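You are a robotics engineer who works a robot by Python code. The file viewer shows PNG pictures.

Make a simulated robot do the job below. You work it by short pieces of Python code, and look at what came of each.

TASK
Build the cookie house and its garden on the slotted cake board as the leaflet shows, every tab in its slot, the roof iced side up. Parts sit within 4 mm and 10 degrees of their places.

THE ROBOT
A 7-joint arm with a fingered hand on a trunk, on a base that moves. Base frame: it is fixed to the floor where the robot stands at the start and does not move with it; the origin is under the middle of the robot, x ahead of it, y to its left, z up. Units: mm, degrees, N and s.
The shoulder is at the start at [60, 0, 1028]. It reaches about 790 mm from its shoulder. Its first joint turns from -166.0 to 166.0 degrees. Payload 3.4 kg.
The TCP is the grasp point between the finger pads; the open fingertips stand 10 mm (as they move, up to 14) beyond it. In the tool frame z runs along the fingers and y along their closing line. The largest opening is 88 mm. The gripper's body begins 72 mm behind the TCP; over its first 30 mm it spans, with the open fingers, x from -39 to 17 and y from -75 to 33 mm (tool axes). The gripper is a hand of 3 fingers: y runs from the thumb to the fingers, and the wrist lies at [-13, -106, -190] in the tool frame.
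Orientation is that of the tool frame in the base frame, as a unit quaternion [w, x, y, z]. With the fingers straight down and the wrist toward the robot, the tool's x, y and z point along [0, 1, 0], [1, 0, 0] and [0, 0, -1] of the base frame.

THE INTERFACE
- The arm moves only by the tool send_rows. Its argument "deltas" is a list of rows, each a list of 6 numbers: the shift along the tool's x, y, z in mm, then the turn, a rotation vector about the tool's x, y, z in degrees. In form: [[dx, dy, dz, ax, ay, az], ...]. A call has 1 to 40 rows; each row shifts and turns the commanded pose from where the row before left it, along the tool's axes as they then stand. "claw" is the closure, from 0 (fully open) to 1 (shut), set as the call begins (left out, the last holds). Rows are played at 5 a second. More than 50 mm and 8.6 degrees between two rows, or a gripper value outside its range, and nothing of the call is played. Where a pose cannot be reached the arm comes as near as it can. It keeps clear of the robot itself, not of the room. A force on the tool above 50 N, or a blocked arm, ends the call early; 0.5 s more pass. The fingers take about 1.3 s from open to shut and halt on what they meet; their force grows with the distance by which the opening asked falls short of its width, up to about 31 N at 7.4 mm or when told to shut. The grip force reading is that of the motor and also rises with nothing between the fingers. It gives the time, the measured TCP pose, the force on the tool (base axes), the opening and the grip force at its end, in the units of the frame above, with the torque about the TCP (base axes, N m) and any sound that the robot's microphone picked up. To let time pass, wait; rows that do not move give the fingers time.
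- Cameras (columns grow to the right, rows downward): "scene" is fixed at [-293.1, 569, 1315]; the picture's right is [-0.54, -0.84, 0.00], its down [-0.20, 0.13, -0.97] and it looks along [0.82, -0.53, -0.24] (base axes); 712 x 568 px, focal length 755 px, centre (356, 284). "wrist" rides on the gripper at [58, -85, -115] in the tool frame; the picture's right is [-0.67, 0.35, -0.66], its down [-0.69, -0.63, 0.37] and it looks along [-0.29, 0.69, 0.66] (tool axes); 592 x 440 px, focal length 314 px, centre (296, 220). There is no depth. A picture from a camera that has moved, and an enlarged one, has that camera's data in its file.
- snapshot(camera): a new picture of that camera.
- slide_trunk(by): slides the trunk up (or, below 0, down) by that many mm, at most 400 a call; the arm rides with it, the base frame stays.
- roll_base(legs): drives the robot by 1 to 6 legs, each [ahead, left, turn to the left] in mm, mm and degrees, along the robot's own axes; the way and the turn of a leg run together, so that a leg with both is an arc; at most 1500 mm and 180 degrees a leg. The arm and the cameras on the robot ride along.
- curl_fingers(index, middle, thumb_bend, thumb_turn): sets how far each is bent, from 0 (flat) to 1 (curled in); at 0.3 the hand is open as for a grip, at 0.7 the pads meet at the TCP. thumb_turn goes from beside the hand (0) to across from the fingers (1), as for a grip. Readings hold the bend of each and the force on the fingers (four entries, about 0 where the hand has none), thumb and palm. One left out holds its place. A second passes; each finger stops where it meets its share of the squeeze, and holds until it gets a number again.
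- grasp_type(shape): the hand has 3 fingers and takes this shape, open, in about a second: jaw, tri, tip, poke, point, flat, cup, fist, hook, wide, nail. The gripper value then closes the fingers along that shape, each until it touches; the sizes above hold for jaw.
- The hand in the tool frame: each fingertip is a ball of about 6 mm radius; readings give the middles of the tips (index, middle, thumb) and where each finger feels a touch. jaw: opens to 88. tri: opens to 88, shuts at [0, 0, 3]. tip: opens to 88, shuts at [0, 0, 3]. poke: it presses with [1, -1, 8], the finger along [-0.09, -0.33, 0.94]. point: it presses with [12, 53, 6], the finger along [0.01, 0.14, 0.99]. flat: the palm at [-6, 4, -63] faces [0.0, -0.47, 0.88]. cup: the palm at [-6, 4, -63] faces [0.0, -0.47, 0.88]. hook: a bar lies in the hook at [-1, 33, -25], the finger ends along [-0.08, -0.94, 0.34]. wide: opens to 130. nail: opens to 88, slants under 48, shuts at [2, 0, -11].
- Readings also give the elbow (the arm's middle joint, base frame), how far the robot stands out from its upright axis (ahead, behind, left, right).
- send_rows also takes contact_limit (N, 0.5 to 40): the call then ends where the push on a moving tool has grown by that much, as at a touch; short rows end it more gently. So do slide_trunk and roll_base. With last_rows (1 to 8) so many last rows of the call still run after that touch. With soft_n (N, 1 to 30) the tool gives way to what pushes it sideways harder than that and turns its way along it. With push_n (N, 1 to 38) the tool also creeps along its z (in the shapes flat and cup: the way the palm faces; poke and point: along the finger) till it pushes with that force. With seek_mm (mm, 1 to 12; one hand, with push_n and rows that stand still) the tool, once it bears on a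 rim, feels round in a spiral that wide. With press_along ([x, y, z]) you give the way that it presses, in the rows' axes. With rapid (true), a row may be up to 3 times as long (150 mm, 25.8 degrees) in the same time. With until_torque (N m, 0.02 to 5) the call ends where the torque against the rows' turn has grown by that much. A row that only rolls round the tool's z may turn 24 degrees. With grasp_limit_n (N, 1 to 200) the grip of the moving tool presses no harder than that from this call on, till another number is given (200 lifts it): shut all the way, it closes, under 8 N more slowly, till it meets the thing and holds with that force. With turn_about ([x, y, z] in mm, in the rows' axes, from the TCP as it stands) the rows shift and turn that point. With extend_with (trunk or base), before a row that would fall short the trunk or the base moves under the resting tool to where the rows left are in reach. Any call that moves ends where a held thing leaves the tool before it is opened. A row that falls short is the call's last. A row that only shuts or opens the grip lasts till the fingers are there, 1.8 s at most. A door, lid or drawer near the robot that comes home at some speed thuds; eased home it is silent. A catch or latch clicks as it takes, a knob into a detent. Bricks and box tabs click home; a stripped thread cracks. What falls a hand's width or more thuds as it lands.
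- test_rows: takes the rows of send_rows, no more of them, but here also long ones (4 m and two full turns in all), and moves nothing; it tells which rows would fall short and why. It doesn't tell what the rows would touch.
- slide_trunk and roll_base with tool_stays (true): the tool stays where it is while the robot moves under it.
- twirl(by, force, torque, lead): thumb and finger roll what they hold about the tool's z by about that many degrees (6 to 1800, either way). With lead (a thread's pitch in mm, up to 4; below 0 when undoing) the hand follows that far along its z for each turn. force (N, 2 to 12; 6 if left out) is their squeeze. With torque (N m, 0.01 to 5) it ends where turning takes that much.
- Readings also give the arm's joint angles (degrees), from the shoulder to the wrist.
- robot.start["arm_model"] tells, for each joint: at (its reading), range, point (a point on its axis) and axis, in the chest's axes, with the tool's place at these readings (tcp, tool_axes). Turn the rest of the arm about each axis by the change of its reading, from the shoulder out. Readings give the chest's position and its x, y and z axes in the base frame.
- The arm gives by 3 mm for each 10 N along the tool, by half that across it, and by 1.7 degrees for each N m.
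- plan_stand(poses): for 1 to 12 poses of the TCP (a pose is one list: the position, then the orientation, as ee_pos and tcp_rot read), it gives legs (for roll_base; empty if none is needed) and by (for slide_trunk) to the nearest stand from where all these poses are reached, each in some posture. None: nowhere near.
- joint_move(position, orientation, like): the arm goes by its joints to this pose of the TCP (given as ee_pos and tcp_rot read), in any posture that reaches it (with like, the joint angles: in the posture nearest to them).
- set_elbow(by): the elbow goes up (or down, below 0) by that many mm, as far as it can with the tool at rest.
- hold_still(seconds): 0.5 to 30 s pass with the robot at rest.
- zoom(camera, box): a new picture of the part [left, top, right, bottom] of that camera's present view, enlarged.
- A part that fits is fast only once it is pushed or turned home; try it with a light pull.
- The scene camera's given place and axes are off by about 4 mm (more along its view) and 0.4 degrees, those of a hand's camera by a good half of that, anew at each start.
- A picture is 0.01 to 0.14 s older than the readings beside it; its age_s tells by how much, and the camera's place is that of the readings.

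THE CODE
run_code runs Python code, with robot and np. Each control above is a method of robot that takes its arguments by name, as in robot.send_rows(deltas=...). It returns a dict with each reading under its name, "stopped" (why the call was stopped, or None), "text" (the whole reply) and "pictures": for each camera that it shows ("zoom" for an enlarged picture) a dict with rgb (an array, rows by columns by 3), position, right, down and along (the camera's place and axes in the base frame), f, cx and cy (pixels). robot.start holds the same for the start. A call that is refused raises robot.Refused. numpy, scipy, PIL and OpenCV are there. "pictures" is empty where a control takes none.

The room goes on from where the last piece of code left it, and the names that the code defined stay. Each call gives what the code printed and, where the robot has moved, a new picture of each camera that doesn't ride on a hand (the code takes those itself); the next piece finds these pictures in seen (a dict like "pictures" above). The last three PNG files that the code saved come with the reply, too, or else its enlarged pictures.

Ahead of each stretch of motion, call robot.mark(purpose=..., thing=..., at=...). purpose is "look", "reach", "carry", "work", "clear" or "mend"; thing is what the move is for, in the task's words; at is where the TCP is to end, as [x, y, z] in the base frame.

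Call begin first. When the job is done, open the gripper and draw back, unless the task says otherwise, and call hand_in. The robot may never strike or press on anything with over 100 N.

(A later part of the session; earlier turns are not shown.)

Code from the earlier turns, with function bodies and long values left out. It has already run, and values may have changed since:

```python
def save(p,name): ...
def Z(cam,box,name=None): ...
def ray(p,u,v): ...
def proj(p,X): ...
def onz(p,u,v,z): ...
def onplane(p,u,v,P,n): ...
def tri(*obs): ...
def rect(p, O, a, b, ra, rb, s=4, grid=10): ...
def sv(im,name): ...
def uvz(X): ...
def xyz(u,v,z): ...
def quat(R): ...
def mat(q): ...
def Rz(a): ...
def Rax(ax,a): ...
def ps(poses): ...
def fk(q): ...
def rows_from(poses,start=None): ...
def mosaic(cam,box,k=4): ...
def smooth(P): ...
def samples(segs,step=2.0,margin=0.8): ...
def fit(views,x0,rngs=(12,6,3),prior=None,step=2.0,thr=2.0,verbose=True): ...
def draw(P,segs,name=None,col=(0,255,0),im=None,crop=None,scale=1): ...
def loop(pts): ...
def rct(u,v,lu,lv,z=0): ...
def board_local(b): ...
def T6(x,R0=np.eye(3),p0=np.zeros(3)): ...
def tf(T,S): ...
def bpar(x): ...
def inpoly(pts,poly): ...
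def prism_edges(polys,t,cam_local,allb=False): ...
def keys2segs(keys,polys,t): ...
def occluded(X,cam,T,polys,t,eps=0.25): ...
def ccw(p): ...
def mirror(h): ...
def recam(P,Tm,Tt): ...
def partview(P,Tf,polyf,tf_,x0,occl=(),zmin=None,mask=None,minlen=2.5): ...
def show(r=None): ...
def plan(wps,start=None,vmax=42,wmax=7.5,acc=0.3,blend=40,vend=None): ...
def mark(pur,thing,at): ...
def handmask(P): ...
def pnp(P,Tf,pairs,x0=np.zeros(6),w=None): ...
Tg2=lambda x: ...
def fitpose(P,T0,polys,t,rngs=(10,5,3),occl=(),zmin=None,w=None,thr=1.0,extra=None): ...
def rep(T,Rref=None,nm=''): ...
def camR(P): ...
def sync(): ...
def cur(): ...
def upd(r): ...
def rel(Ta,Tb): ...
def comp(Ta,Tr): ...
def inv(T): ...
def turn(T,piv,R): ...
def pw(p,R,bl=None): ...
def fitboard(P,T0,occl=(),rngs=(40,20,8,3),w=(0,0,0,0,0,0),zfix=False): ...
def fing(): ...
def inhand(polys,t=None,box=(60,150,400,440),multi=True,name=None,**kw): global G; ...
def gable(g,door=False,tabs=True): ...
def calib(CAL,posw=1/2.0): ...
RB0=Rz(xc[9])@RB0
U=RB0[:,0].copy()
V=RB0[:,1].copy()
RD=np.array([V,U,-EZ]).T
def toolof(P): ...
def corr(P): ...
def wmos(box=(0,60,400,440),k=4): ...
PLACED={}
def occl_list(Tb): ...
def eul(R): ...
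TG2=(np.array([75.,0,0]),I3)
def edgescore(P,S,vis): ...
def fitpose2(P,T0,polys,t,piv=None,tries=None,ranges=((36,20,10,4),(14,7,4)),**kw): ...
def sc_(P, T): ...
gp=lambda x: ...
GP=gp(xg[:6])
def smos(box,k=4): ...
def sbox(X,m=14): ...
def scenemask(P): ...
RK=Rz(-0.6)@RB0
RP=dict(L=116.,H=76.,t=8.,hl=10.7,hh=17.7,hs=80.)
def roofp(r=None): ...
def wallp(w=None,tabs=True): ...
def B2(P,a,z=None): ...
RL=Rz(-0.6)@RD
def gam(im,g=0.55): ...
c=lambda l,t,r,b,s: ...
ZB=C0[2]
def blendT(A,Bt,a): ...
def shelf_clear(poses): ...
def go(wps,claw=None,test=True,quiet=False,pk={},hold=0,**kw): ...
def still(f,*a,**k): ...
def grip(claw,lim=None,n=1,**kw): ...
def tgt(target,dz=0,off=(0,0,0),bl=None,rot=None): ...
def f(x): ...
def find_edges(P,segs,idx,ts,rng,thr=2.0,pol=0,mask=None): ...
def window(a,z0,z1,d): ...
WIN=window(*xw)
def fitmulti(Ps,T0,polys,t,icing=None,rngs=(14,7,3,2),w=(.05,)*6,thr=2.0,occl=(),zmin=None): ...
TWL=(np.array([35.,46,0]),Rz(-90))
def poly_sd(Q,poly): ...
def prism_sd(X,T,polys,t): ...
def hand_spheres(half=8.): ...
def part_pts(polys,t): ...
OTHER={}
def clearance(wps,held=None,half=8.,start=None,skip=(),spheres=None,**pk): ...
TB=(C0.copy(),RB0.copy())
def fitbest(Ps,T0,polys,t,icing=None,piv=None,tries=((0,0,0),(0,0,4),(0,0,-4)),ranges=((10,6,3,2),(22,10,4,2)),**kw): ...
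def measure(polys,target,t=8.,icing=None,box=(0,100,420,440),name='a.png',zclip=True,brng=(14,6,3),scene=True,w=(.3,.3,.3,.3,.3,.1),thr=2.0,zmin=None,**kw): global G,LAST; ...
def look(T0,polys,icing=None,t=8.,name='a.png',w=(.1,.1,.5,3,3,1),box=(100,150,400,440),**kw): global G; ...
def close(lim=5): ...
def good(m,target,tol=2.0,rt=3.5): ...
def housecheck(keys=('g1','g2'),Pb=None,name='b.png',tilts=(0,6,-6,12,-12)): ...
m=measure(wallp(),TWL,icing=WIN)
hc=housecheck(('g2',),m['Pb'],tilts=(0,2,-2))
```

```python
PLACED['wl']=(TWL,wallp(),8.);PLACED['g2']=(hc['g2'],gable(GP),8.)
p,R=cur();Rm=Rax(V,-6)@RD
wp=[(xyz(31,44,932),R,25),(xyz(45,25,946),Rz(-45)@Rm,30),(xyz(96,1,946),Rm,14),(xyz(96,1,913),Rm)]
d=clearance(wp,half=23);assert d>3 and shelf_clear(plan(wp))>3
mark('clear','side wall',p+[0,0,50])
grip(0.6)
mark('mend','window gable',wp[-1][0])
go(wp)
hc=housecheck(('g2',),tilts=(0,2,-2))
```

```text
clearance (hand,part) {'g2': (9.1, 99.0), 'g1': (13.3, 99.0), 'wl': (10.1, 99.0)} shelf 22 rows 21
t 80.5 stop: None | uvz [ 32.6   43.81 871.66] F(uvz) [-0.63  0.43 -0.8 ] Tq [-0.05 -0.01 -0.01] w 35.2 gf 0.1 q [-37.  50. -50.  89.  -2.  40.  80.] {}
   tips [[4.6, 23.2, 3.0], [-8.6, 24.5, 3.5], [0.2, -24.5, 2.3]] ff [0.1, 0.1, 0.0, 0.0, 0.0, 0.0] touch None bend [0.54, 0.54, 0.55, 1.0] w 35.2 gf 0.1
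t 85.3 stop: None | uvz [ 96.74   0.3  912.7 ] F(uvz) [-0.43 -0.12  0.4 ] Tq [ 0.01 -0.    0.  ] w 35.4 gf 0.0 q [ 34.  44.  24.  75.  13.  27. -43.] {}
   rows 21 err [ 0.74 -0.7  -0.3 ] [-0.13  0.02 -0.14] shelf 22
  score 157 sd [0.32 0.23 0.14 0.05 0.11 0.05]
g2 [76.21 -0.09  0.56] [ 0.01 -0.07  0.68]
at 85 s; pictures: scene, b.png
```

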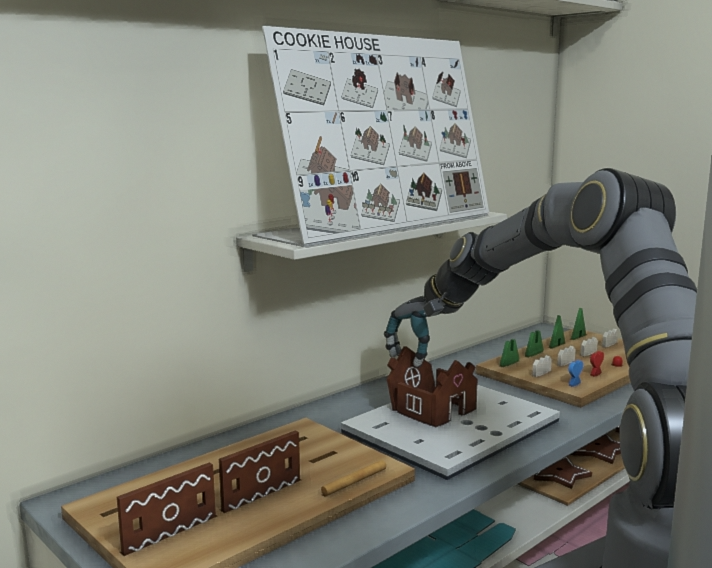

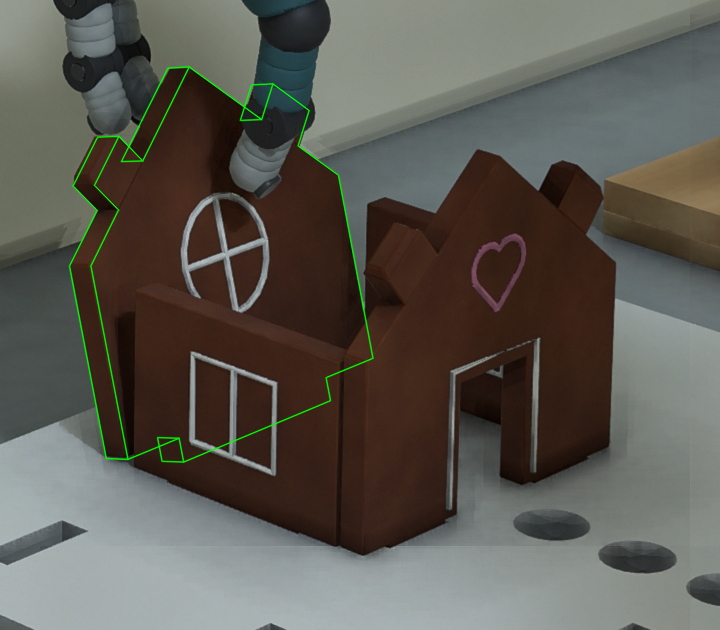

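```python
mark('mend','window gable',xyz(73.5,1,914))
go([(xyz(73.5,1,914),Rm)],claw=0.81,pk=dict(vmax=3.5),contact_limit=3,hold=2);fing()
PLACED['g2']=(TG2,gable(GP),8.)
hc=housecheck(('g1','g2'),tilts=(0,3,-3))
```

```text
t 88.2 stop: None | uvz [ 73.18   0.83 914.91] F(uvz) [-0.73 -0.06 -0.1 ] Tq [0.01 0.03 0.  ] w 18.5 gf 0.2 q [ 39.  40.  27.  83.  14.  25. -46.] {}
   rows 9 err [-0.32 -0.17  0.91] [-0.18  0.02 -0.19] shelf 38
   tips [[5.2, 13.8, 2.7], [-8.7, 14.4, 2.7], [0.1, -14.0, 2.0]] ff [0.1, 0.0, 0.0, 0.1, 0.0, 0.0] touch None bend [0.63, 0.62, 0.62, 1.0] w 18.5 gf 0.2
  score 205 sd [0.29 0.25 0.14 0.06 0.08 0.04]
g1 [-4.81  0.1  -0.11] [ 0.12 -0.02 -0.28]
  score 141 sd [0.34 0.24 0.15 0.06 0.12 0.09]
g2 [75.41  0.39 -0.3 ] [-0.04  0.38  0.49]
at 89 s; pictures: scene, b.png
```

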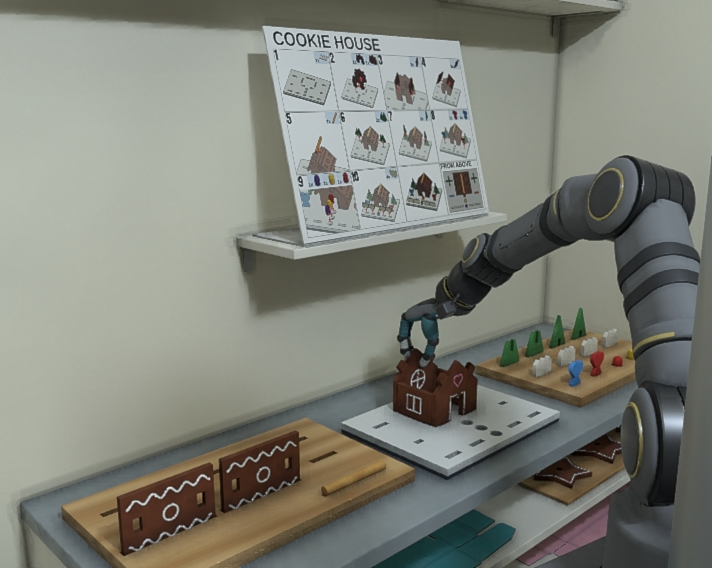

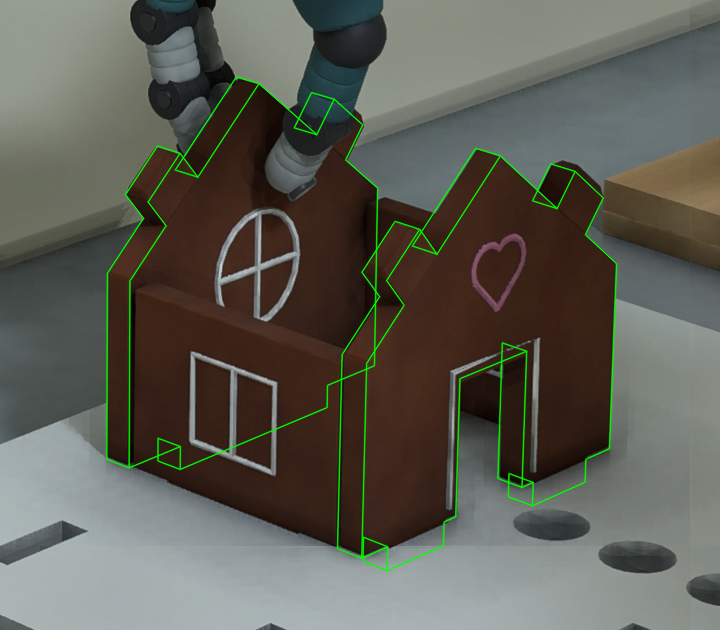

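```python
SRf=smos([110,425,310,562],6)
def rfit(T0):
    x0=np.r_[np.zeros(6),116,76,10.7,17.7,80]
    rp=lambda x:dict(L=x[6],H=x[7],hl=x[8],hh=x[9],hs=x[10])
    v=partview(SRf,lambda x:T6(x,T0[1],T0[0]),lambda x:roofp(rp(x)),lambda x:8.,x0,zmin=ZB+3)
    x=fit([v],x0,(14,8,4,2),thr=2.5,step=1.5,prior=lambda x:(x-x0)*np.array([.1,.1,.1,3,.5,.5,.1,.1,.1,.1,30]));T=T6(x,T0[1],T0[0]);rep(T);print(x[6:]);return T,v['segs'](x)
Tr1,s1=rfit((xyz(15.5,484.5,ZB+29),RK));Tr2,s2=rfit((xyz(13.5,356.5,ZB+29),RK))
draw(SRf,np.r_[s1,s2],'a.png')
sv(rect(SRf,Tr1[0]-4.4*Tr1[1][:,0],-Tr1[1][:,1],Tr1[1][:,2],(-62,62),(-42,42),s=8),'b.png')
```

```text
fit n,med|r|,inl: [(155, 0.06, 155)]
 uvz [ 16.68 483.3  864.17] rot [-0.01 -0.03 -0.79]
[116.21  76.06  10.31  17.47  80.  ]
  fit n,med|r|,inl: [(151, 0.04, 151)]
 uvz [ 15.07 355.08 864.08] rot [ 0.   -0.02 -0.78]
[116.32  76.01  10.32  17.42  80.  ]
at 89 s; pictures: a.png, b.png
```

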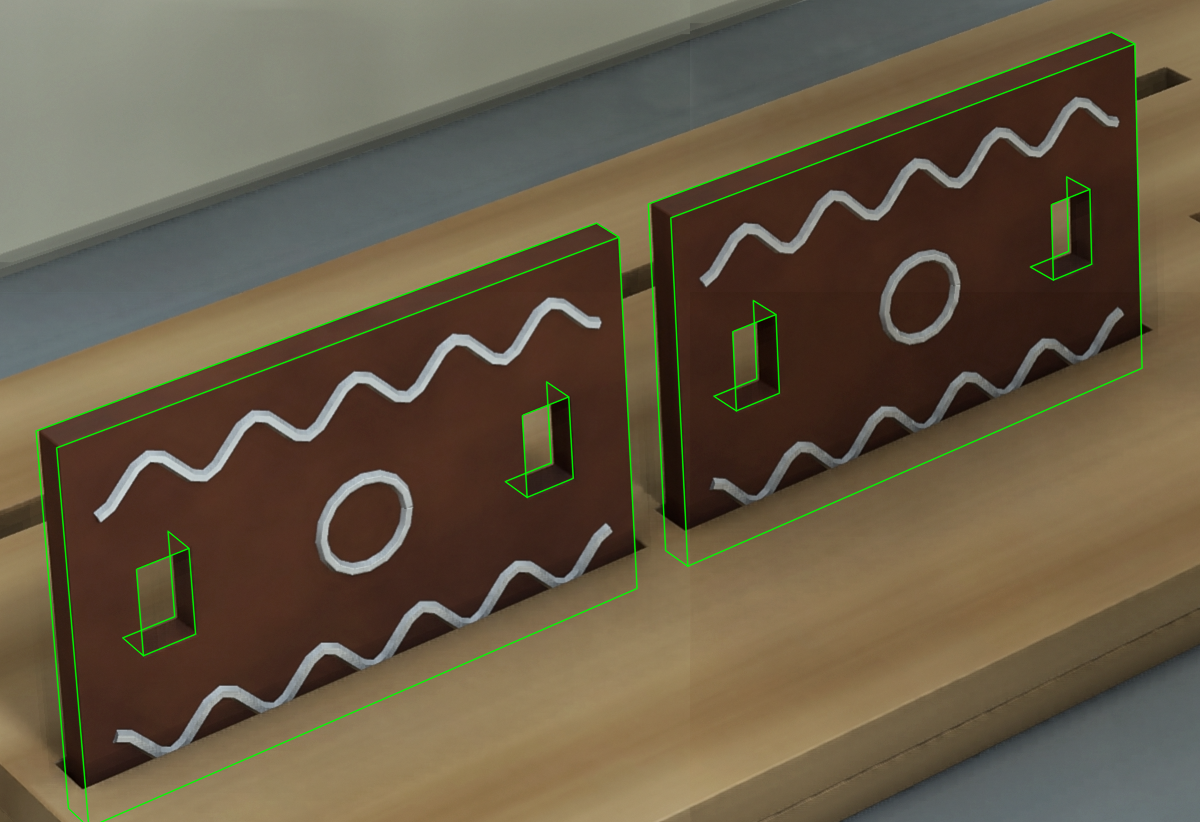

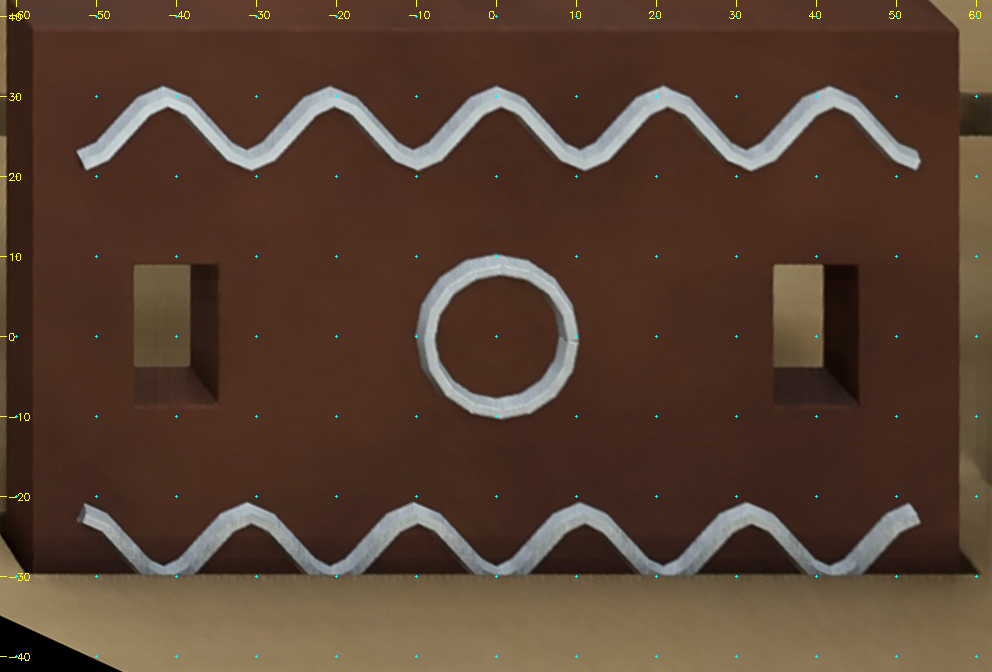

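```python
RP.update(L=116.1,H=76.,hl=10.35,hh=17.4)
ys=np.linspace(-52,52,41)
RIC=np.array([[[-4.4,a,s*(26+4*np.cos(2*np.pi*a/20.8))],[-4.4,b,s*(26+4*np.cos(2*np.pi*b/20.8))]] for s in(1,-1) for a,b in zip(ys[:-1],ys[1:])]+loop([(-4.4,9*np.cos(t),9*np.sin(t)) for t in np.arange(20)*np.pi/10]))
s4,c4=np.sin(np.radians(40)),np.cos(np.radians(40))
HP=52+50*s4/c4
def rooft(sg,zdown):
    n=np.array([0,sg*s4,c4]);s=np.array([0,sg*c4,-s4]);X=-n;Zz=s if zdown else -s
    return np.array([35,0,HP])+39.25*s+4*n,np.array([X,np.cross(Zz,X),Zz]).T
TRA=rooft(-1,False);TRB=rooft(1,True);nA=-TRA[1][:,0];nB=-TRB[1][:,0];print(TRA,TRB)
Tr1=(xyz(15.3,484.5,ZB+29),Rz(-.75)@RB0);Tr2=(xyz(13.7,356.3,ZB+29),Rz(-.75)@RB0)
OTHER['r1']=(rel(TB,Tr1),roofp(),8.);OTHER['r2']=(rel(TB,Tr2),roofp(),8.)
R0p=np.array([[0,1,0],[1,0,0],[0,0,-1.]])
for lean in (10,15,20):
    HA=(np.array([1.,2,26]),Rax([1,0,0],-lean)@R0p)   # hand in panel frame
    G=inv(HA);Tg=comp(Tr1,HA);Tf=tgt(TRA);Tu=tgt(TRA,off=20*nA)
    print(lean,uvz(Tf[0]),'wrist',uvz(Tf[0]+Tf[1]@[-13,-106,-190]))
    clearance([Tf],half=17,start=Tu)
    mid=(xyz(-20,200,1000),Rz(45)@Tg[1])
    print(robot.test_rows(deltas=rows_from([(xyz(60,0,960),RD),(Tg[0]+[0,0,50],Tg[1]),Tg,(Tg[0]+[0,0,50],Tg[1]),mid,tgt(TRA,off=50*nA),Tu,Tf]))['text'])
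```

```text
(array([ 35.  , -32.64,  71.79]), array([[-0.  , -1.  , -0.  ],
       [ 0.64, -0.  ,  0.77],
       [-0.77,  0.  ,  0.64]])) (array([35.  , 32.64, 71.79]), array([[-0.  , -1.  ,  0.  ],
       [-0.64,  0.  ,  0.77],
       [-0.77,  0.  , -0.64]]))
10 [ 33.   -12.08 923.68] wrist [  12.81   64.85 1126.61]
  clearance (hand,part) {'g2': (22.1, 99.0), 'g1': (13.7, 99.0)} shelf 9 rows 3
every row is in reach
fingertips at the last pose, as now bent (base frame): [[580.0, -142.0, 910.0], [593.0, -137.0, 912.0], [588.0, -157.0, 933.0]]
15 [ 33.   -12.08 923.68] wrist [  -3.62   62.95 1125.01]
  clearance (hand,part) {'g2': (22.0, 99.0), 'g1': (10.6, 99.0)} shelf 25 rows 3
every row is in reach
fingertips at the last pose, as now bent (base frame): [[581.0, -142.0, 910.0], [593.0, -137.0, 912.0], [588.0, -157.0, 933.0]]
20 [ 33.   -12.08 923.68] wrist [ -19.77   59.96 1122.5 ]
  clearance (hand,part) {'g2': (22.0, 99.0), 'g1': (7.6, 99.0)} shelf 36 rows 3
every row is in reach
fingertips at the last pose, as now bent (base frame): [[581.0, -142.0, 910.0], [593.0, -136.0, 913.0], [589.0, -157.0, 933.0]]
at 89 s; pictures: scene
```

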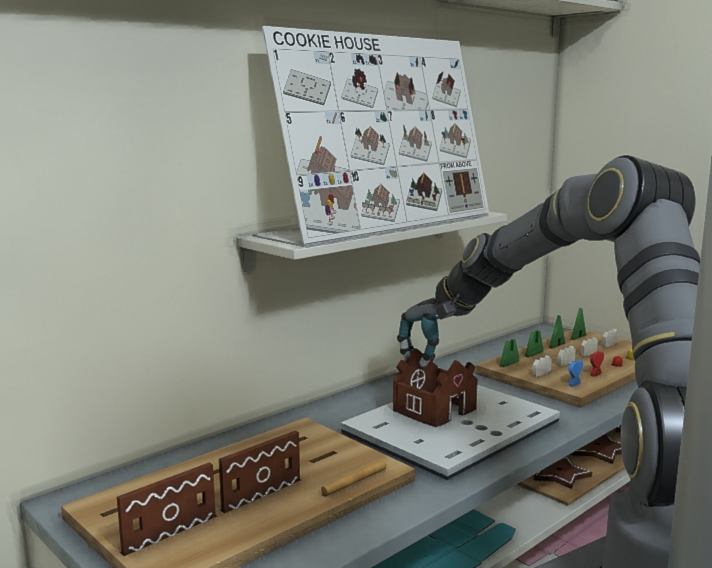

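```python
HA=(np.array([1.,1.5,26.5]),Rax([1,0,0],-13)@R0p);Tg=comp(Tr1,HA)
p,R=cur()
wp=[(xyz(73,1,948),Rm,20),(xyz(40,130,955),RL,70),(Tg[0]+[0,0,45],Tg[1],25),Tg]
d=clearance(wp,half=15);assert d>3
mark('reach','roof panel',Tg[0])
go(wp,claw=0.62)
T=look(Tr1,roofp(),RIC,box=(0,60,420,440))
```

```text
clearance (hand,part) {'g2': (2.9, 99.0), 'r1': (3.5, 99.0)} shelf 30 rows 19
Traceback (most recent call last):
  File "code70", line 4, in <module>
    d=clearance(wp,half=15);assert d>3
                                   ^^^
AssertionError
at 89 s; pictures: none, as the robot has not moved
```

```python
d=clearance(wp,half=21);assert d>3
mark('reach','roof panel',Tg[0])
go(wp,claw=0.62)
T=look(Tr1,roofp(),RIC,box=(0,60,420,440))
```

```text
clearance (hand,part) {'g2': (8.9, 99.0), 'r1': (9.5, 99.0)} shelf 30 rows 19
t 93.6 stop: None | uvz [ 15.59 487.23 891.62] F(uvz) [-1.32  1.08 -0.3 ] Tq [-0.02 -0.02 -0.01] w 34.6 gf 0.1 q [-49.  36.   0.  87. -49.  44.  66.] {}
   rows 19 err [-0.73  1.25  0.18] [-0.22  0.02 -0.02] shelf 30
  score 248 sd [0.05 0.03 0.06 0.03 0.04 0.03]
 uvz [ 15.65 483.52 864.68] rot [ 0.09  0.08 -0.75]
  G [ 3.29 -0.35 27.22]
at 94 s; pictures: scene, a.png
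```

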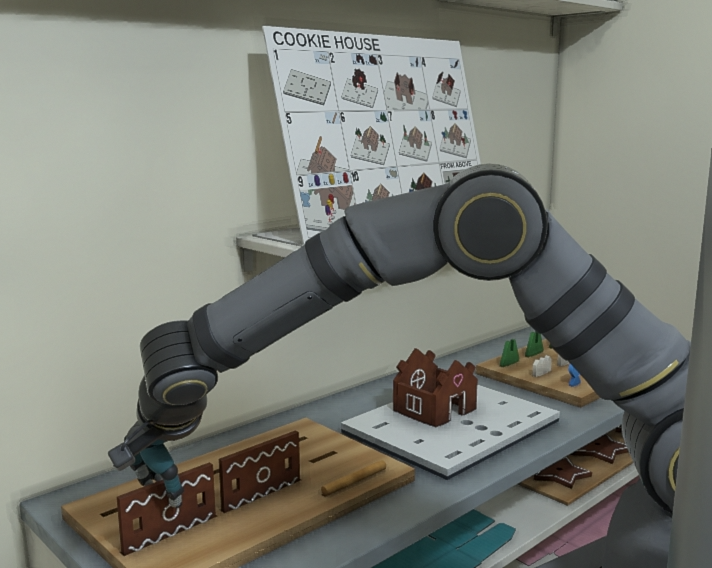

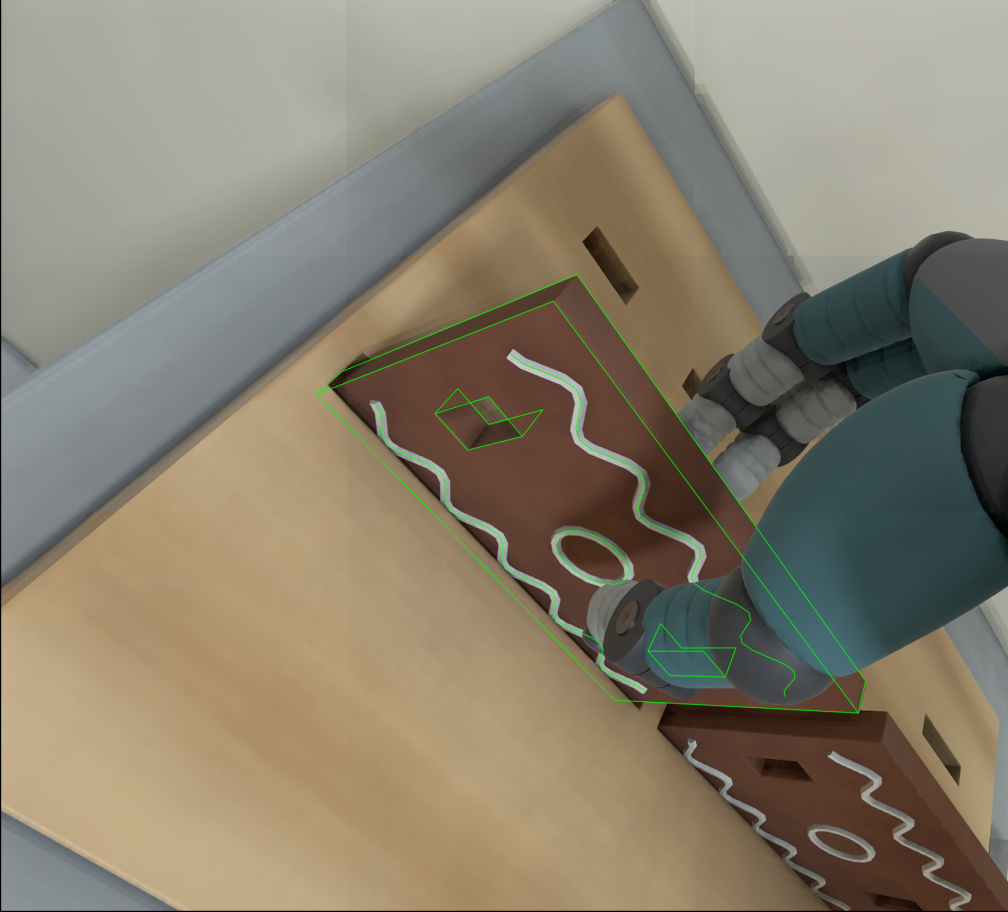

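```python
Tr2=fitbest([look.P],Tr2,roofp(),8,RIC,tries=((0,0,0),),zmin=ZB+3,w=(.1,.1,.5,3,3,1));rep(Tr2)
close(6);OTHER.pop('r1')
p,R=cur();Tp=tgt(TRA,off=36*nA)
Rmid=lambda a:blendT((p,R),Tp,a)[1]
wp=[(p+[0,0,30],R,12),(xyz(-35,440,975),Rmid(.1),50),(xyz(-25,150,1005),Rmid(.7),80),(Tp[0]+[0,0,32]-22*U,Tp[1],25),Tp]
d=clearance(wp,(roofp(),8));assert d>5 and shelf_clear(plan(wp))>3
mark('carry','roof panel',tgt(TRA)[0])
go(wp);fing()
m=measure(roofp(),TRA,icing=RIC,tries=((0,0,0),(0,5,0),(0,-5,0),(0,0,5),(0,0,-5)),brng=(20,10,4,3),box=(0,60,420,440))
```

```text
score 291 sd [0.1  0.15 0.09 0.04 0.05 0.03]
 uvz [ 13.86 355.47 864.71] rot [ 0.07 -0.13 -0.81]
t 95.6 stop: None | uvz [ 16.1  486.63 891.54] F(uvz) [-0.49 -0.41  0.1 ] Tq [-0.01  0.01 -0.01] w 4.1 gf 5.8 q [-49.  36.   0.  86. -48.  44.  66.] {}
   tips [[4.6, 5.9, 3.4], [-10.3, 3.9, 4.1], [0.4, -12.7, 1.8]] ff [1.9, 3.0, 0.0, 0.1, 4.7, 0.0] touch [[4.4, -0.2, 2.2], [-8.8, -0.3, 3.4], [0.4, -7.5, 2.2]] bend [0.71, 0.7, 0.65, 1.0] w 4.1 gf 5.8
  clearance (hand,part) {'g1': (23.8, 14.4), 'r2': (52.8, 1.9)} shelf 17 rows 27
Traceback (most recent call last):
  File "code72", line 6, in <module>
    d=clearance(wp,(roofp(),8));assert d>5 and shelf_clear(plan(wp))>3
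                                       ^^^^^^^^^^^^^^^^^^^^^^^^^^^^^^^
AssertionError
at 96 s; pictures: scene
```

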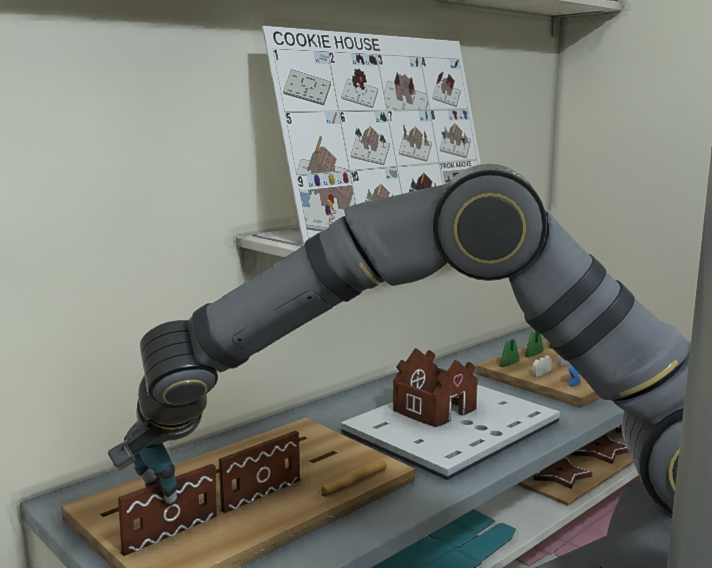

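```python
wp=[(p+[0,0,40],R,20),(xyz(-25,470,985),Rmid(.05),50),(xyz(-25,150,1005),Rmid(.7),80),(Tp[0]+[0,0,32]-22*U,Tp[1],25),Tp]
d=clearance(wp,(roofp(),8));assert d>5 and shelf_clear(plan(wp))>3
mark('carry','roof panel',tgt(TRA)[0])
go(wp);fing()
m=measure(roofp(),TRA,icing=RIC,tries=((0,0,0),(0,5,0),(0,-5,0),(0,0,5),(0,0,-5)),brng=(20,10,4,3),box=(0,60,420,440))
```

```text
clearance (hand,part) {'g1': (23.8, 14.5), 'r2': (56.5, 6.7)} shelf 17 rows 27
t 101.4 stop: None | uvz [ 34.34 -35.16 949.82] F(uvz) [ 0.37  0.33 -0.3 ] Tq [-0.   -0.01  0.01] w 1.2 gf 6.0 q [  11.   39.   -1.   68.   -7.   59. -119.] {}
   rows 27 err [ 2.37 -0.47 -2.75] [-0.04  0.07 -0.12] shelf 17
   tips [[4.6, 5.9, 3.4], [-9.6, 4.1, 3.4], [0.8, -11.5, 3.1]] ff [2.9, 3.4, 0.1, 0.0, 6.1, 0.0] touch [[6.6, 1.0, 2.7], [-8.8, -1.4, 3.7], [-0.6, -8.4, 2.6]] bend [0.7, 0.71, 0.66, 1.0] w 1.2 gf 6.0
  fit n,med|r|,inl: [(316, 0.17, 296)]
  score 479 sd [0.02 0.01 0.04 0.02 0.02 0.01]
  wrist only: part-target [  3.07 -24.18  25.8 ] rot [ 5.44 -5.65 -6.03]
  fit n,med|r|,inl: [(350, 0.37, 324), (277, 0.36, 261), (80, 0.37, 66), (0, 0, 0)]
  board off [-0.92 -0.02 -1.69] [ 0.16 -0.19  0.01]  G [ 3.56 -2.11 27.44] dG [ 0.28 -1.76  0.22] [ 0.8  -5.69 -8.16]
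  part-target [  2.97 -24.11  26.13] rot [ 5.53 -5.55 -6.02]
  true-cmd [ 3.31  0.42 -2.66]
at 101 s; pictures: scene, a.png
```

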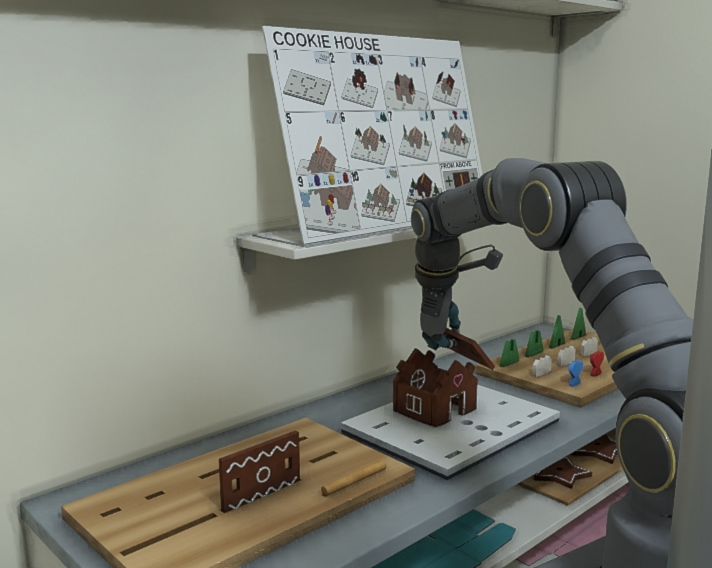

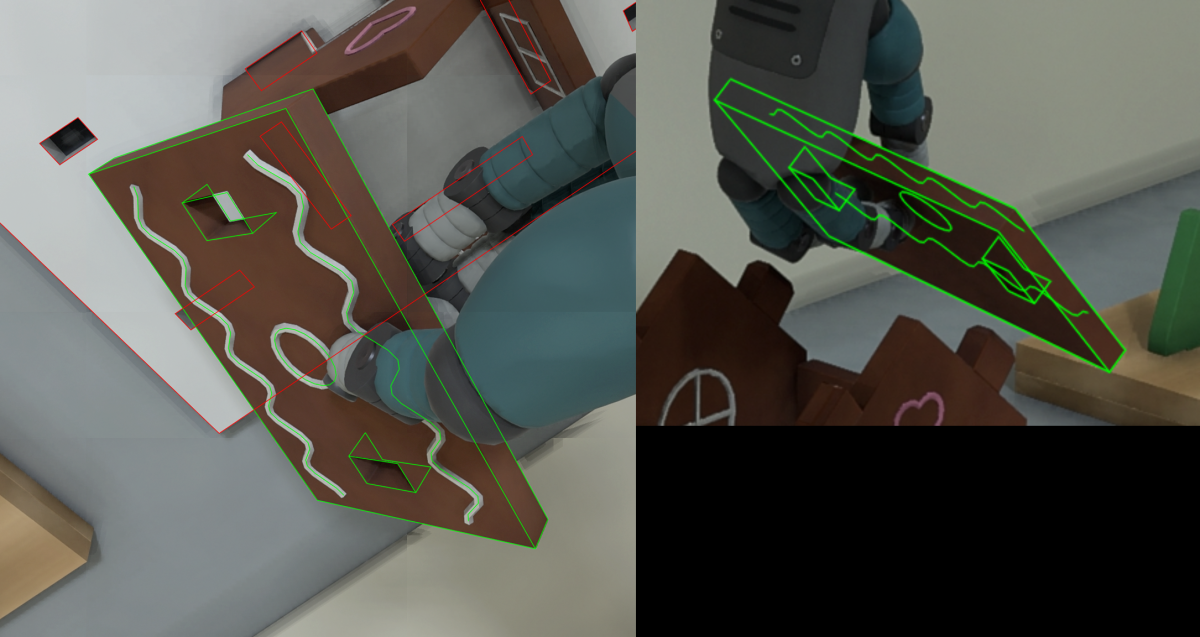

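```python
TRA=(TRA[0]+[0.3,0.2,0],TRA[1])
def perr(m,T): 
    e=T[1].T@(m['Tr'][0]-T[0]);print('  panel frame: above %.2f along-ridge %.2f along-slope %.2f'%(-e[0],e[1],e[2]),'rot',eul(T[1].T@m['Tr'][1]));return e
wp=[tgt(TRA,off=18*nA)]
d=clearance(wp,(roofp(),8));assert d>2
go(wp,pk=dict(vmax=6,wmax=3),contact_limit=3);fing()
m=measure(roofp(),TRA,icing=RIC,box=(0,60,420,440));perr(m,TRA)
```

```text
clearance (hand,part) {'g2': (25.7, 16.0), 'g1': (12.3, 15.4), 'wr': (41.0, 22.3)} shelf 10 rows 5
t 103.1 stop: None | uvz [ 30.58 -20.81 935.59] F(uvz) [ 0.04  0.71 -0.3 ] Tq [0.03 0.   0.01] w 1.8 gf 5.9 q [   6.   39.   -3.   72.  -14.   58. -120.] {}
   rows 6 err [-1.06 -0.4  -0.06] [ 0.08 -0.15  0.21] shelf 10
   tips [[4.6, 5.9, 3.4], [-9.6, 4.1, 3.4], [0.0, -12.5, 2.4]] ff [2.9, 4.0, 0.1, 0.0, 6.6, 0.0] touch [[5.7, 0.8, 3.0], [-8.6, -1.6, 3.5], [-0.1, -7.3, 2.2]] bend [0.7, 0.71, 0.65, 1.0] w 1.8 gf 5.9
  fit n,med|r|,inl: [(343, 0.15, 322)]
  score 486 sd [0.02 0.01 0.04 0.02 0.02 0.01]
  wrist only: part-target [  1.02 -10.83  13.68] rot [-0.85  0.07  0.35]
  fit n,med|r|,inl: [(352, 0.22, 321), (248, 0.26, 225), (79, 0.41, 67), (0, 0, 0)]
  board off [-2.15 -0.06 -0.43] [0.05 0.05 0.07]  G [ 3.36 -2.29 27.43] dG [-0.2  -0.19 -0.01] [0.02 0.81 0.42]
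  part-target [  0.95 -10.77  13.88] rot [-0.81  0.15  0.35]
  true-cmd [ 0.66  0.84 -0.09]
  panel frame: above 17.55 along-ridge -0.95 along-slope 0.67 rot [-0.17  0.81  0.35]
at 103 s; pictures: scene, a.png
```

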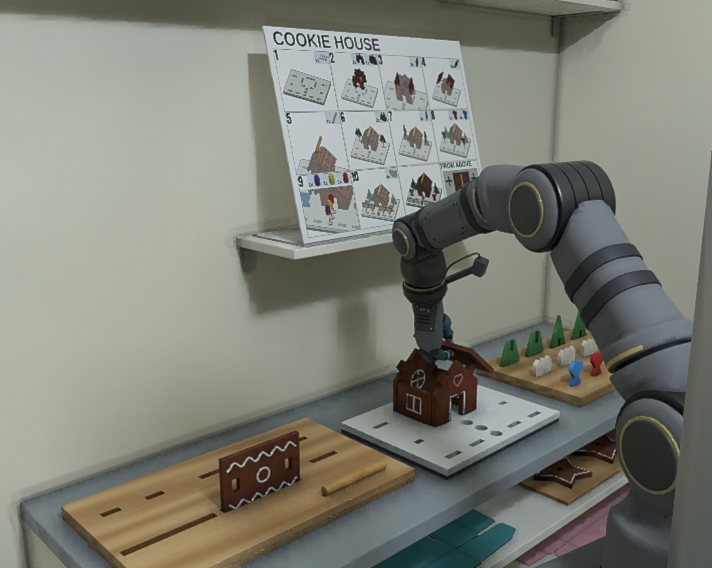

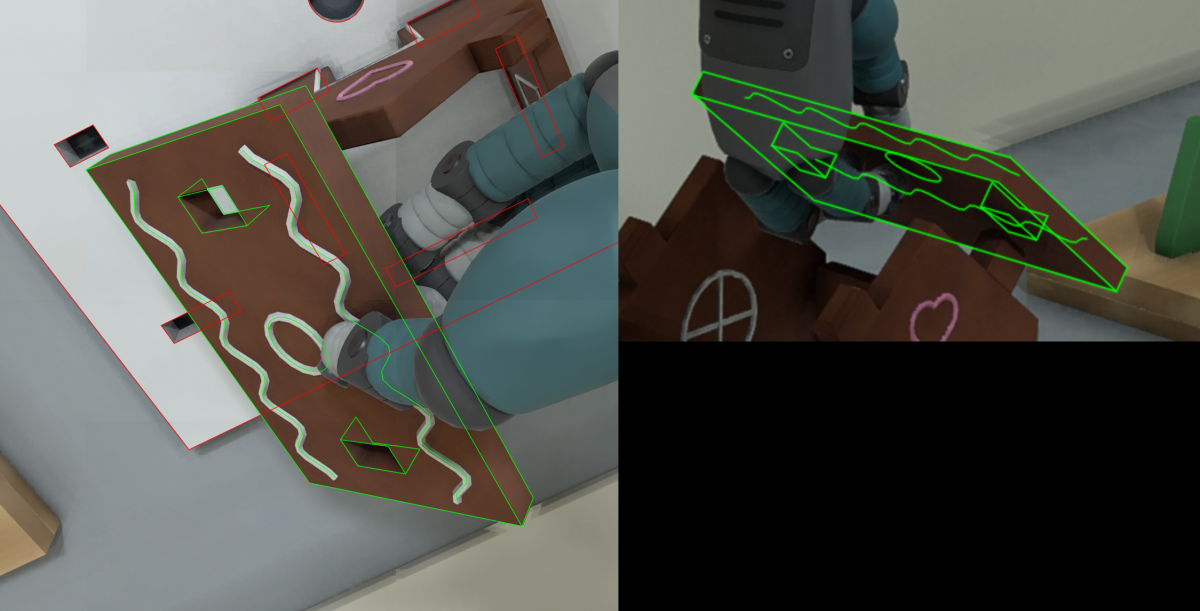

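```python
go([tgt(TRA,off=16*nA,bl=1),tgt(TRA,off=-1.5*nA)],pk=dict(vmax=2.5,wmax=2),contact_limit=2.2);fing()
m=measure(roofp(),TRA,icing=RIC,box=(0,60,420,440));perr(m,TRA)
```

```text
EXTRA {'stopped in row 10': "the force on the tool changed by as much as was asked; the commanded pose now lies on the row's line, as far along as the tool got"}
   TEXT stopped in row 10: the force on the tool changed by as much as was asked; the commanded pose now lies on the row's line, as far along as the tool got
t 106.0 stop: stopped in row 10: the force on the tool changed by as much as was asked; the commanded pose now lies on the row's line, as far along as the tool got | uvz [ 29.67  -9.3  921.21] F(uvz) [ 0.73  0.06 -0.3 ] Tq [-0.   -0.02 -0.03] w 2.2 gf 6.0 q [   6.   38.   -2.   75.  -14.   56. -118.] {}
   rows 10 err [-1.78 -1.28  0.35] [-0.01  0.07  0.5 ] shelf 10
   tips [[4.6, 5.9, 3.4], [-10.5, 1.8, 3.3], [-0.3, -12.9, 2.4]] ff [2.5, 3.8, 0.0, 0.0, 6.5, 0.0] touch [[5.9, 1.0, 2.9], [-8.3, -1.6, 3.1], [-0.4, -9.3, 2.8]] bend [0.7, 0.71, 0.65, 1.0] w 2.2 gf 6.0
  fit n,med|r|,inl: [(352, 0.16, 319)]
  score 483 sd [0.02 0.01 0.05 0.02 0.02 0.01]
  wrist only: part-target [-0.28  0.46 -0.38] rot [-0.22  0.06  0.07]
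  fit n,med|r|,inl: [(349, 0.21, 323), (198, 0.23, 178), (79, 0.41, 65), (0, 0, 0)]
  board off [-1.81 -0.35 -0.87] [ 0.13 -0.04  0.1 ]  G [ 3.38 -2.91 27.41] dG [ 0.02 -0.61 -0.02] [ 0.19  0.1  -0.13]
  part-target [-0.34  0.52 -0.19] rot [-0.17  0.13  0.08]
  panel frame: above -0.48 along-ridge 0.34 along-slope 0.28 rot [0.02 0.17 0.15]
at 106 s; pictures: scene, a.png
```

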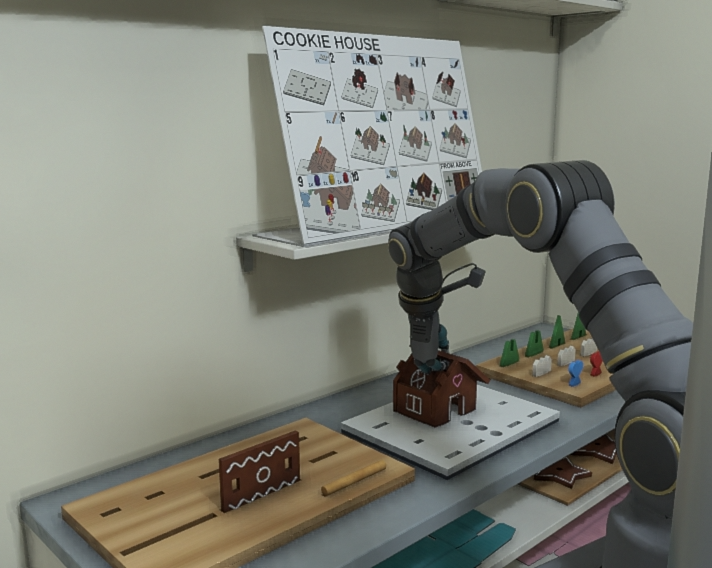

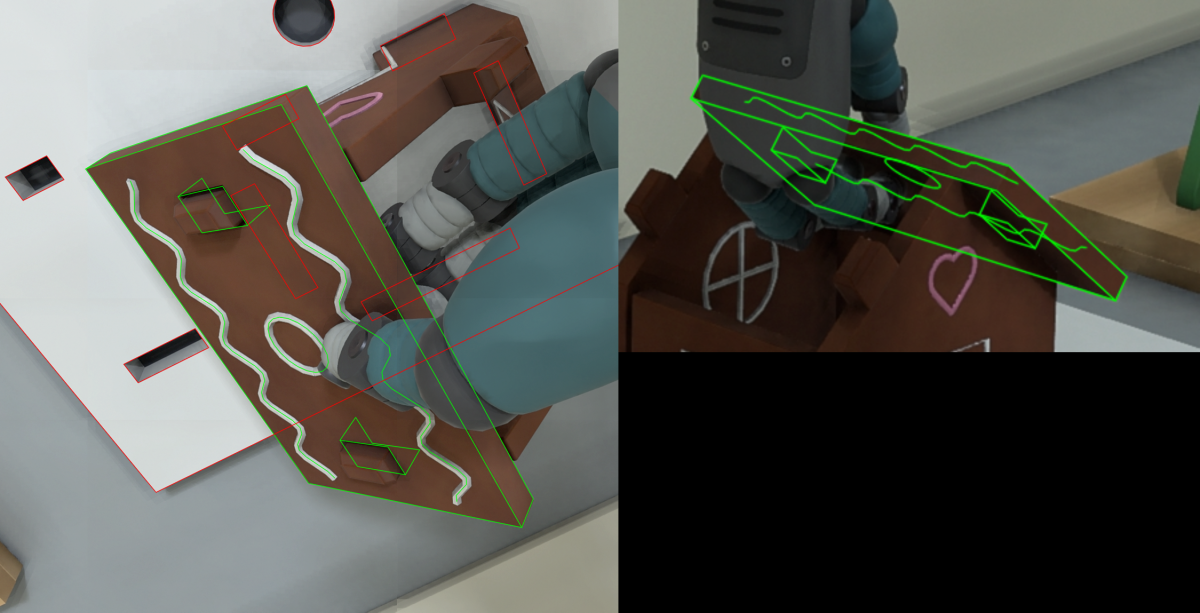

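```python
PLACED['ra']=(TRA,roofp(),8.)
def HBf(gam_,back=0,ztip=-8.):
    c,s=np.cos(np.radians(gam_)),np.sin(np.radians(gam_));z=np.array([c,0,-s]);y=np.array([0,-1.,0]);x=np.cross(y,z);R=np.array([x,y,z]).T
    return -R@np.array([-1.,0,ztip+back]),R
p,R=cur();up=RB0@TRA[1][:,2]
Tpre=comp(Tr2,HBf(16,50));Tgr=comp(Tr2,HBf(16))
wp=[(p+27*up,R,10),(p+30*up+[0,0,35]-25*U+10*V,R,30),(xyz(-50,150,985),RL,90),(Tpre[0]+[0,0,25]-15*U,Tpre[1],30),Tpre]
d=clearance(wp,half=18)
Gs=G;G=inv(HBf(16))
ps_=plan(wp);print(len(ps_))
print(robot.test_rows(deltas=rows_from([(w[0],w[1]) for w in wp]+[Tgr,(Tgr[0]+[0,0,40],Tgr[1]),tgt(TRB,off=50*nB),tgt(TRB)]))['text'])
Tf=tgt(TRB);print(uvz(Tf[0]),uvz(Tf[0]+Tf[1]@[-13,-106,-190]),uvz(Tf[0]+Tf[1]@[58,-85,-115]));G=Gs
```

```text
clearance (hand,part) {'g1': (4.8, 99.0), 'wl': (24.8, 99.0), 'ra': (2.2, 99.0)} shelf 12 rows 40
40
would fall short: row 4 (row 4: joint 4 at its end (1 is at the shoulder); short by 131.0 mm and 65.0 degrees; another posture of the arm reaches the last pose; with extend_with the robot looks for a place from which the rows are in reach)
fingertips at the last pose, as now bent (base frame): [[584.0, -110.0, 897.0], [583.0, -118.0, 910.0], [567.0, -116.0, 901.0]]
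[ 35.    26.57 902.43] [ -71.    176.81 1019.46] [-50.   154.34 918.65]
at 106 s; pictures: scene
```

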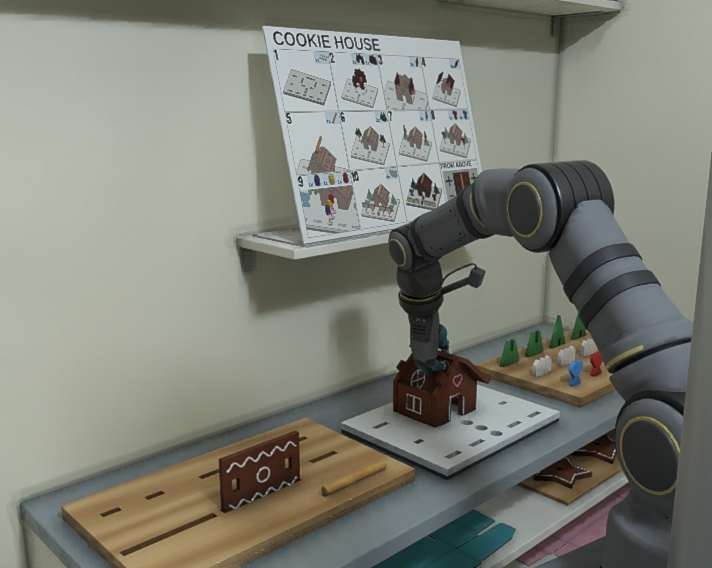

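```python
SH=np.array([60.,0,1028])
def wdist(poses): return np.array([np.linalg.norm(p+R@[-13,-106,-190]-SH) for p,R in poses])
Tpre=comp(Tr2,HBf(16,32));Tpre=(Tpre[0]+[0,0,12],Tpre[1])
p,R=cur()
w0=[(p+28*up+1.5*RB0@nA*-1,R,8),(p+32*up+[0,0,35]-20*U+14*V,R,30)]
for nm,mid in [('viaRL',[(xyz(10,230,990),RL,70),(xyz(15,345,950),blendT((p,RL),Tpre,.6)[1],40)]),('direct',[(xyz(15,300,985),blendT((p,R),Tpre,.55)[1],70)])]:
    wp=w0+mid+[Tpre];ps_=plan(wp,wmax=8.4);print(nm,len(ps_),wdist(ps_).min(),wdist(ps_).max());clearance(wp,half=20,wmax=8.4)
    print(robot.test_rows(deltas=rows_from(ps_[1::2]+[Tpre,Tgr,(Tgr[0]+[0,0,40],Tgr[1])]))['text'])
```

```text
viaRL 35 298.47518946882906 495.97244863406826
  clearance (hand,part) {'g1': (4.6, 99.0), 'wl': (23.4, 99.0), 'ra': (3.6, 99.0), 'r2': (-0.8, 99.0)} shelf 12 rows 35
every row is in reach
fingertips at the last pose, as now bent (base frame): [[508.0, 205.0, 909.0], [503.0, 207.0, 895.0], [503.0, 223.0, 904.0]]
direct 25 361.9150519073053 496.00034068629645
  clearance (hand,part) {'g1': (4.6, 99.0), 'wl': (23.4, 99.0), 'ra': (3.6, 99.0), 'r2': (2.3, 99.0)} shelf 12 rows 25
every row is in reach
fingertips at the last pose, as now bent (base frame): [[508.0, 205.0, 909.0], [503.0, 207.0, 895.0], [503.0, 223.0, 904.0]]
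at 106 s; pictures: scene
```

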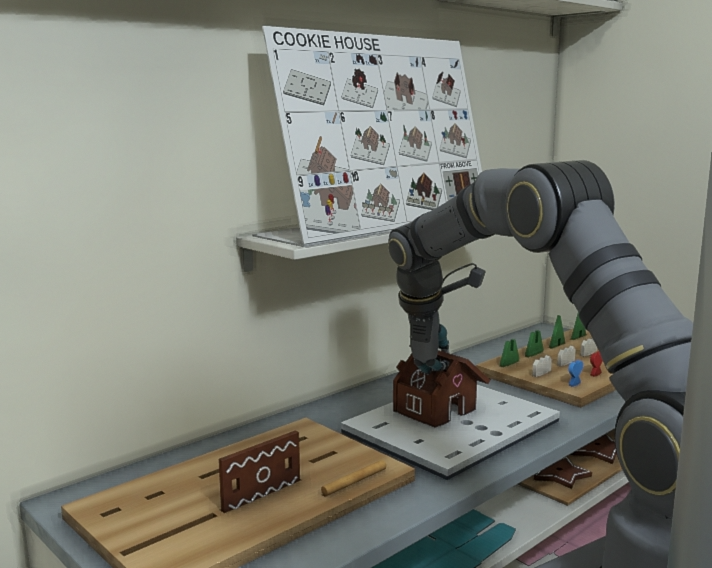

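```python
Tpre=comp(Tr2,HBf(16,40));Tpre=(Tpre[0]+[0,0,6],Tpre[1])
w0=[(p+28*up-1.0*RB0@nA,R,8),(p+32*up+[0,0,42]-8*U+14*V,R)]
d=clearance(w0,half=19);assert d>2 and shelf_clear(plan(w0))>1
mark('clear','roof panel',w0[-1][0])
grip(0.70)
go(w0,pk=dict(vmax=18))
p,R=cur()
wp=[(xyz(-22,290,985),blendT((p,R),Tpre,.6)[1],70),Tpre]
d=clearance(wp,half=50,wmax=8.3);assert d>4
mark('reach','roof panel',Tgr[0])
go(wp,claw=0.0,pk=dict(wmax=8.3))
still(robot.grasp_type,shape='wide');show();fing()
T=look(Tr2,roofp(),RIC,box=(0,0,592,440))
S=smos([150,380,400,560],4);sv(S['rgb'],'b.png')
```

```text
clearance (hand,part) {'g1': (4.6, 99.0), 'wl': (24.0, 99.0), 'ra': (2.7, 99.0)} shelf 12 rows 6
t 107.4 stop: None | uvz [ 30.76  -8.28 921.33] F(uvz) [0.02 0.1  0.  ] Tq [-0.01  0.03  0.03] w 26.7 gf 0.1 q [   6.   38.   -2.   75.  -14.   56. -118.] {}
   tips [[5.3, 19.1, 2.4], [-9.8, 19.0, 4.3], [0.3, -20.3, 2.4]] ff [0.1, 0.1, 0.0, 0.0, 0.0, 0.1] touch None bend [0.58, 0.58, 0.58, 1.0] w 26.7 gf 0.1
t 109.1 stop: None | uvz [ 22.35  28.21 984.62] F(uvz) [ 0.22  0.57 -0.2 ] Tq [ 0.    0.01 -0.01] w 25.0 gf 0.1 q [   2.   31.   -2.   75.  -14.   64. -116.] {}
   rows 6 err [-0.6  -2.18  0.76] [ 0.01 -0.03  0.14] shelf 12
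  clearance (hand,part) {'r2': (11.8, 99.0)} shelf 20 rows 21
t 113.6 stop: None | uvz [-16.78 354.51 882.27] F(uvz) [-0.1   0.02 -0.6 ] Tq [ 0.02  0.03 -0.01] w 87.0 gf 0.1 q [ -49.   42.    4.  118.  -96.   77. -121.] {}
   rows 21 err [-0.14 -1.38  1.86] [ 0.14 -0.08 -0.12] shelf 21
t 114.5 stop: None | uvz [-16.72 355.2  881.35] F(uvz) [-0.12 -0.08  0.2 ] Tq [ 0.04  0.   -0.03] w 128.9 gf 0.0 q [ -49.   42.    4.  118.  -96.   77. -121.] {}
   tips [[4.8, 68.7, -10.5], [-9.0, 69.8, -9.6], [-1.1, -70.7, -12.2]] ff [0.1, 0.0, 0.0, 0.0, 0.0, 0.0] touch None bend [0.14, 0.16, 0.0, 1.0] w 128.9 gf 0.0
  score 343 sd [0.07 0.03 0.04 0.02 0.06 0.04]
 uvz [ 14.01 354.37 866.24] rot [ 0.28 -0.05 -0.64]
  G [-6.12 -0.93 34.83]
at 114 s; pictures: scene, a.png, b.png
```

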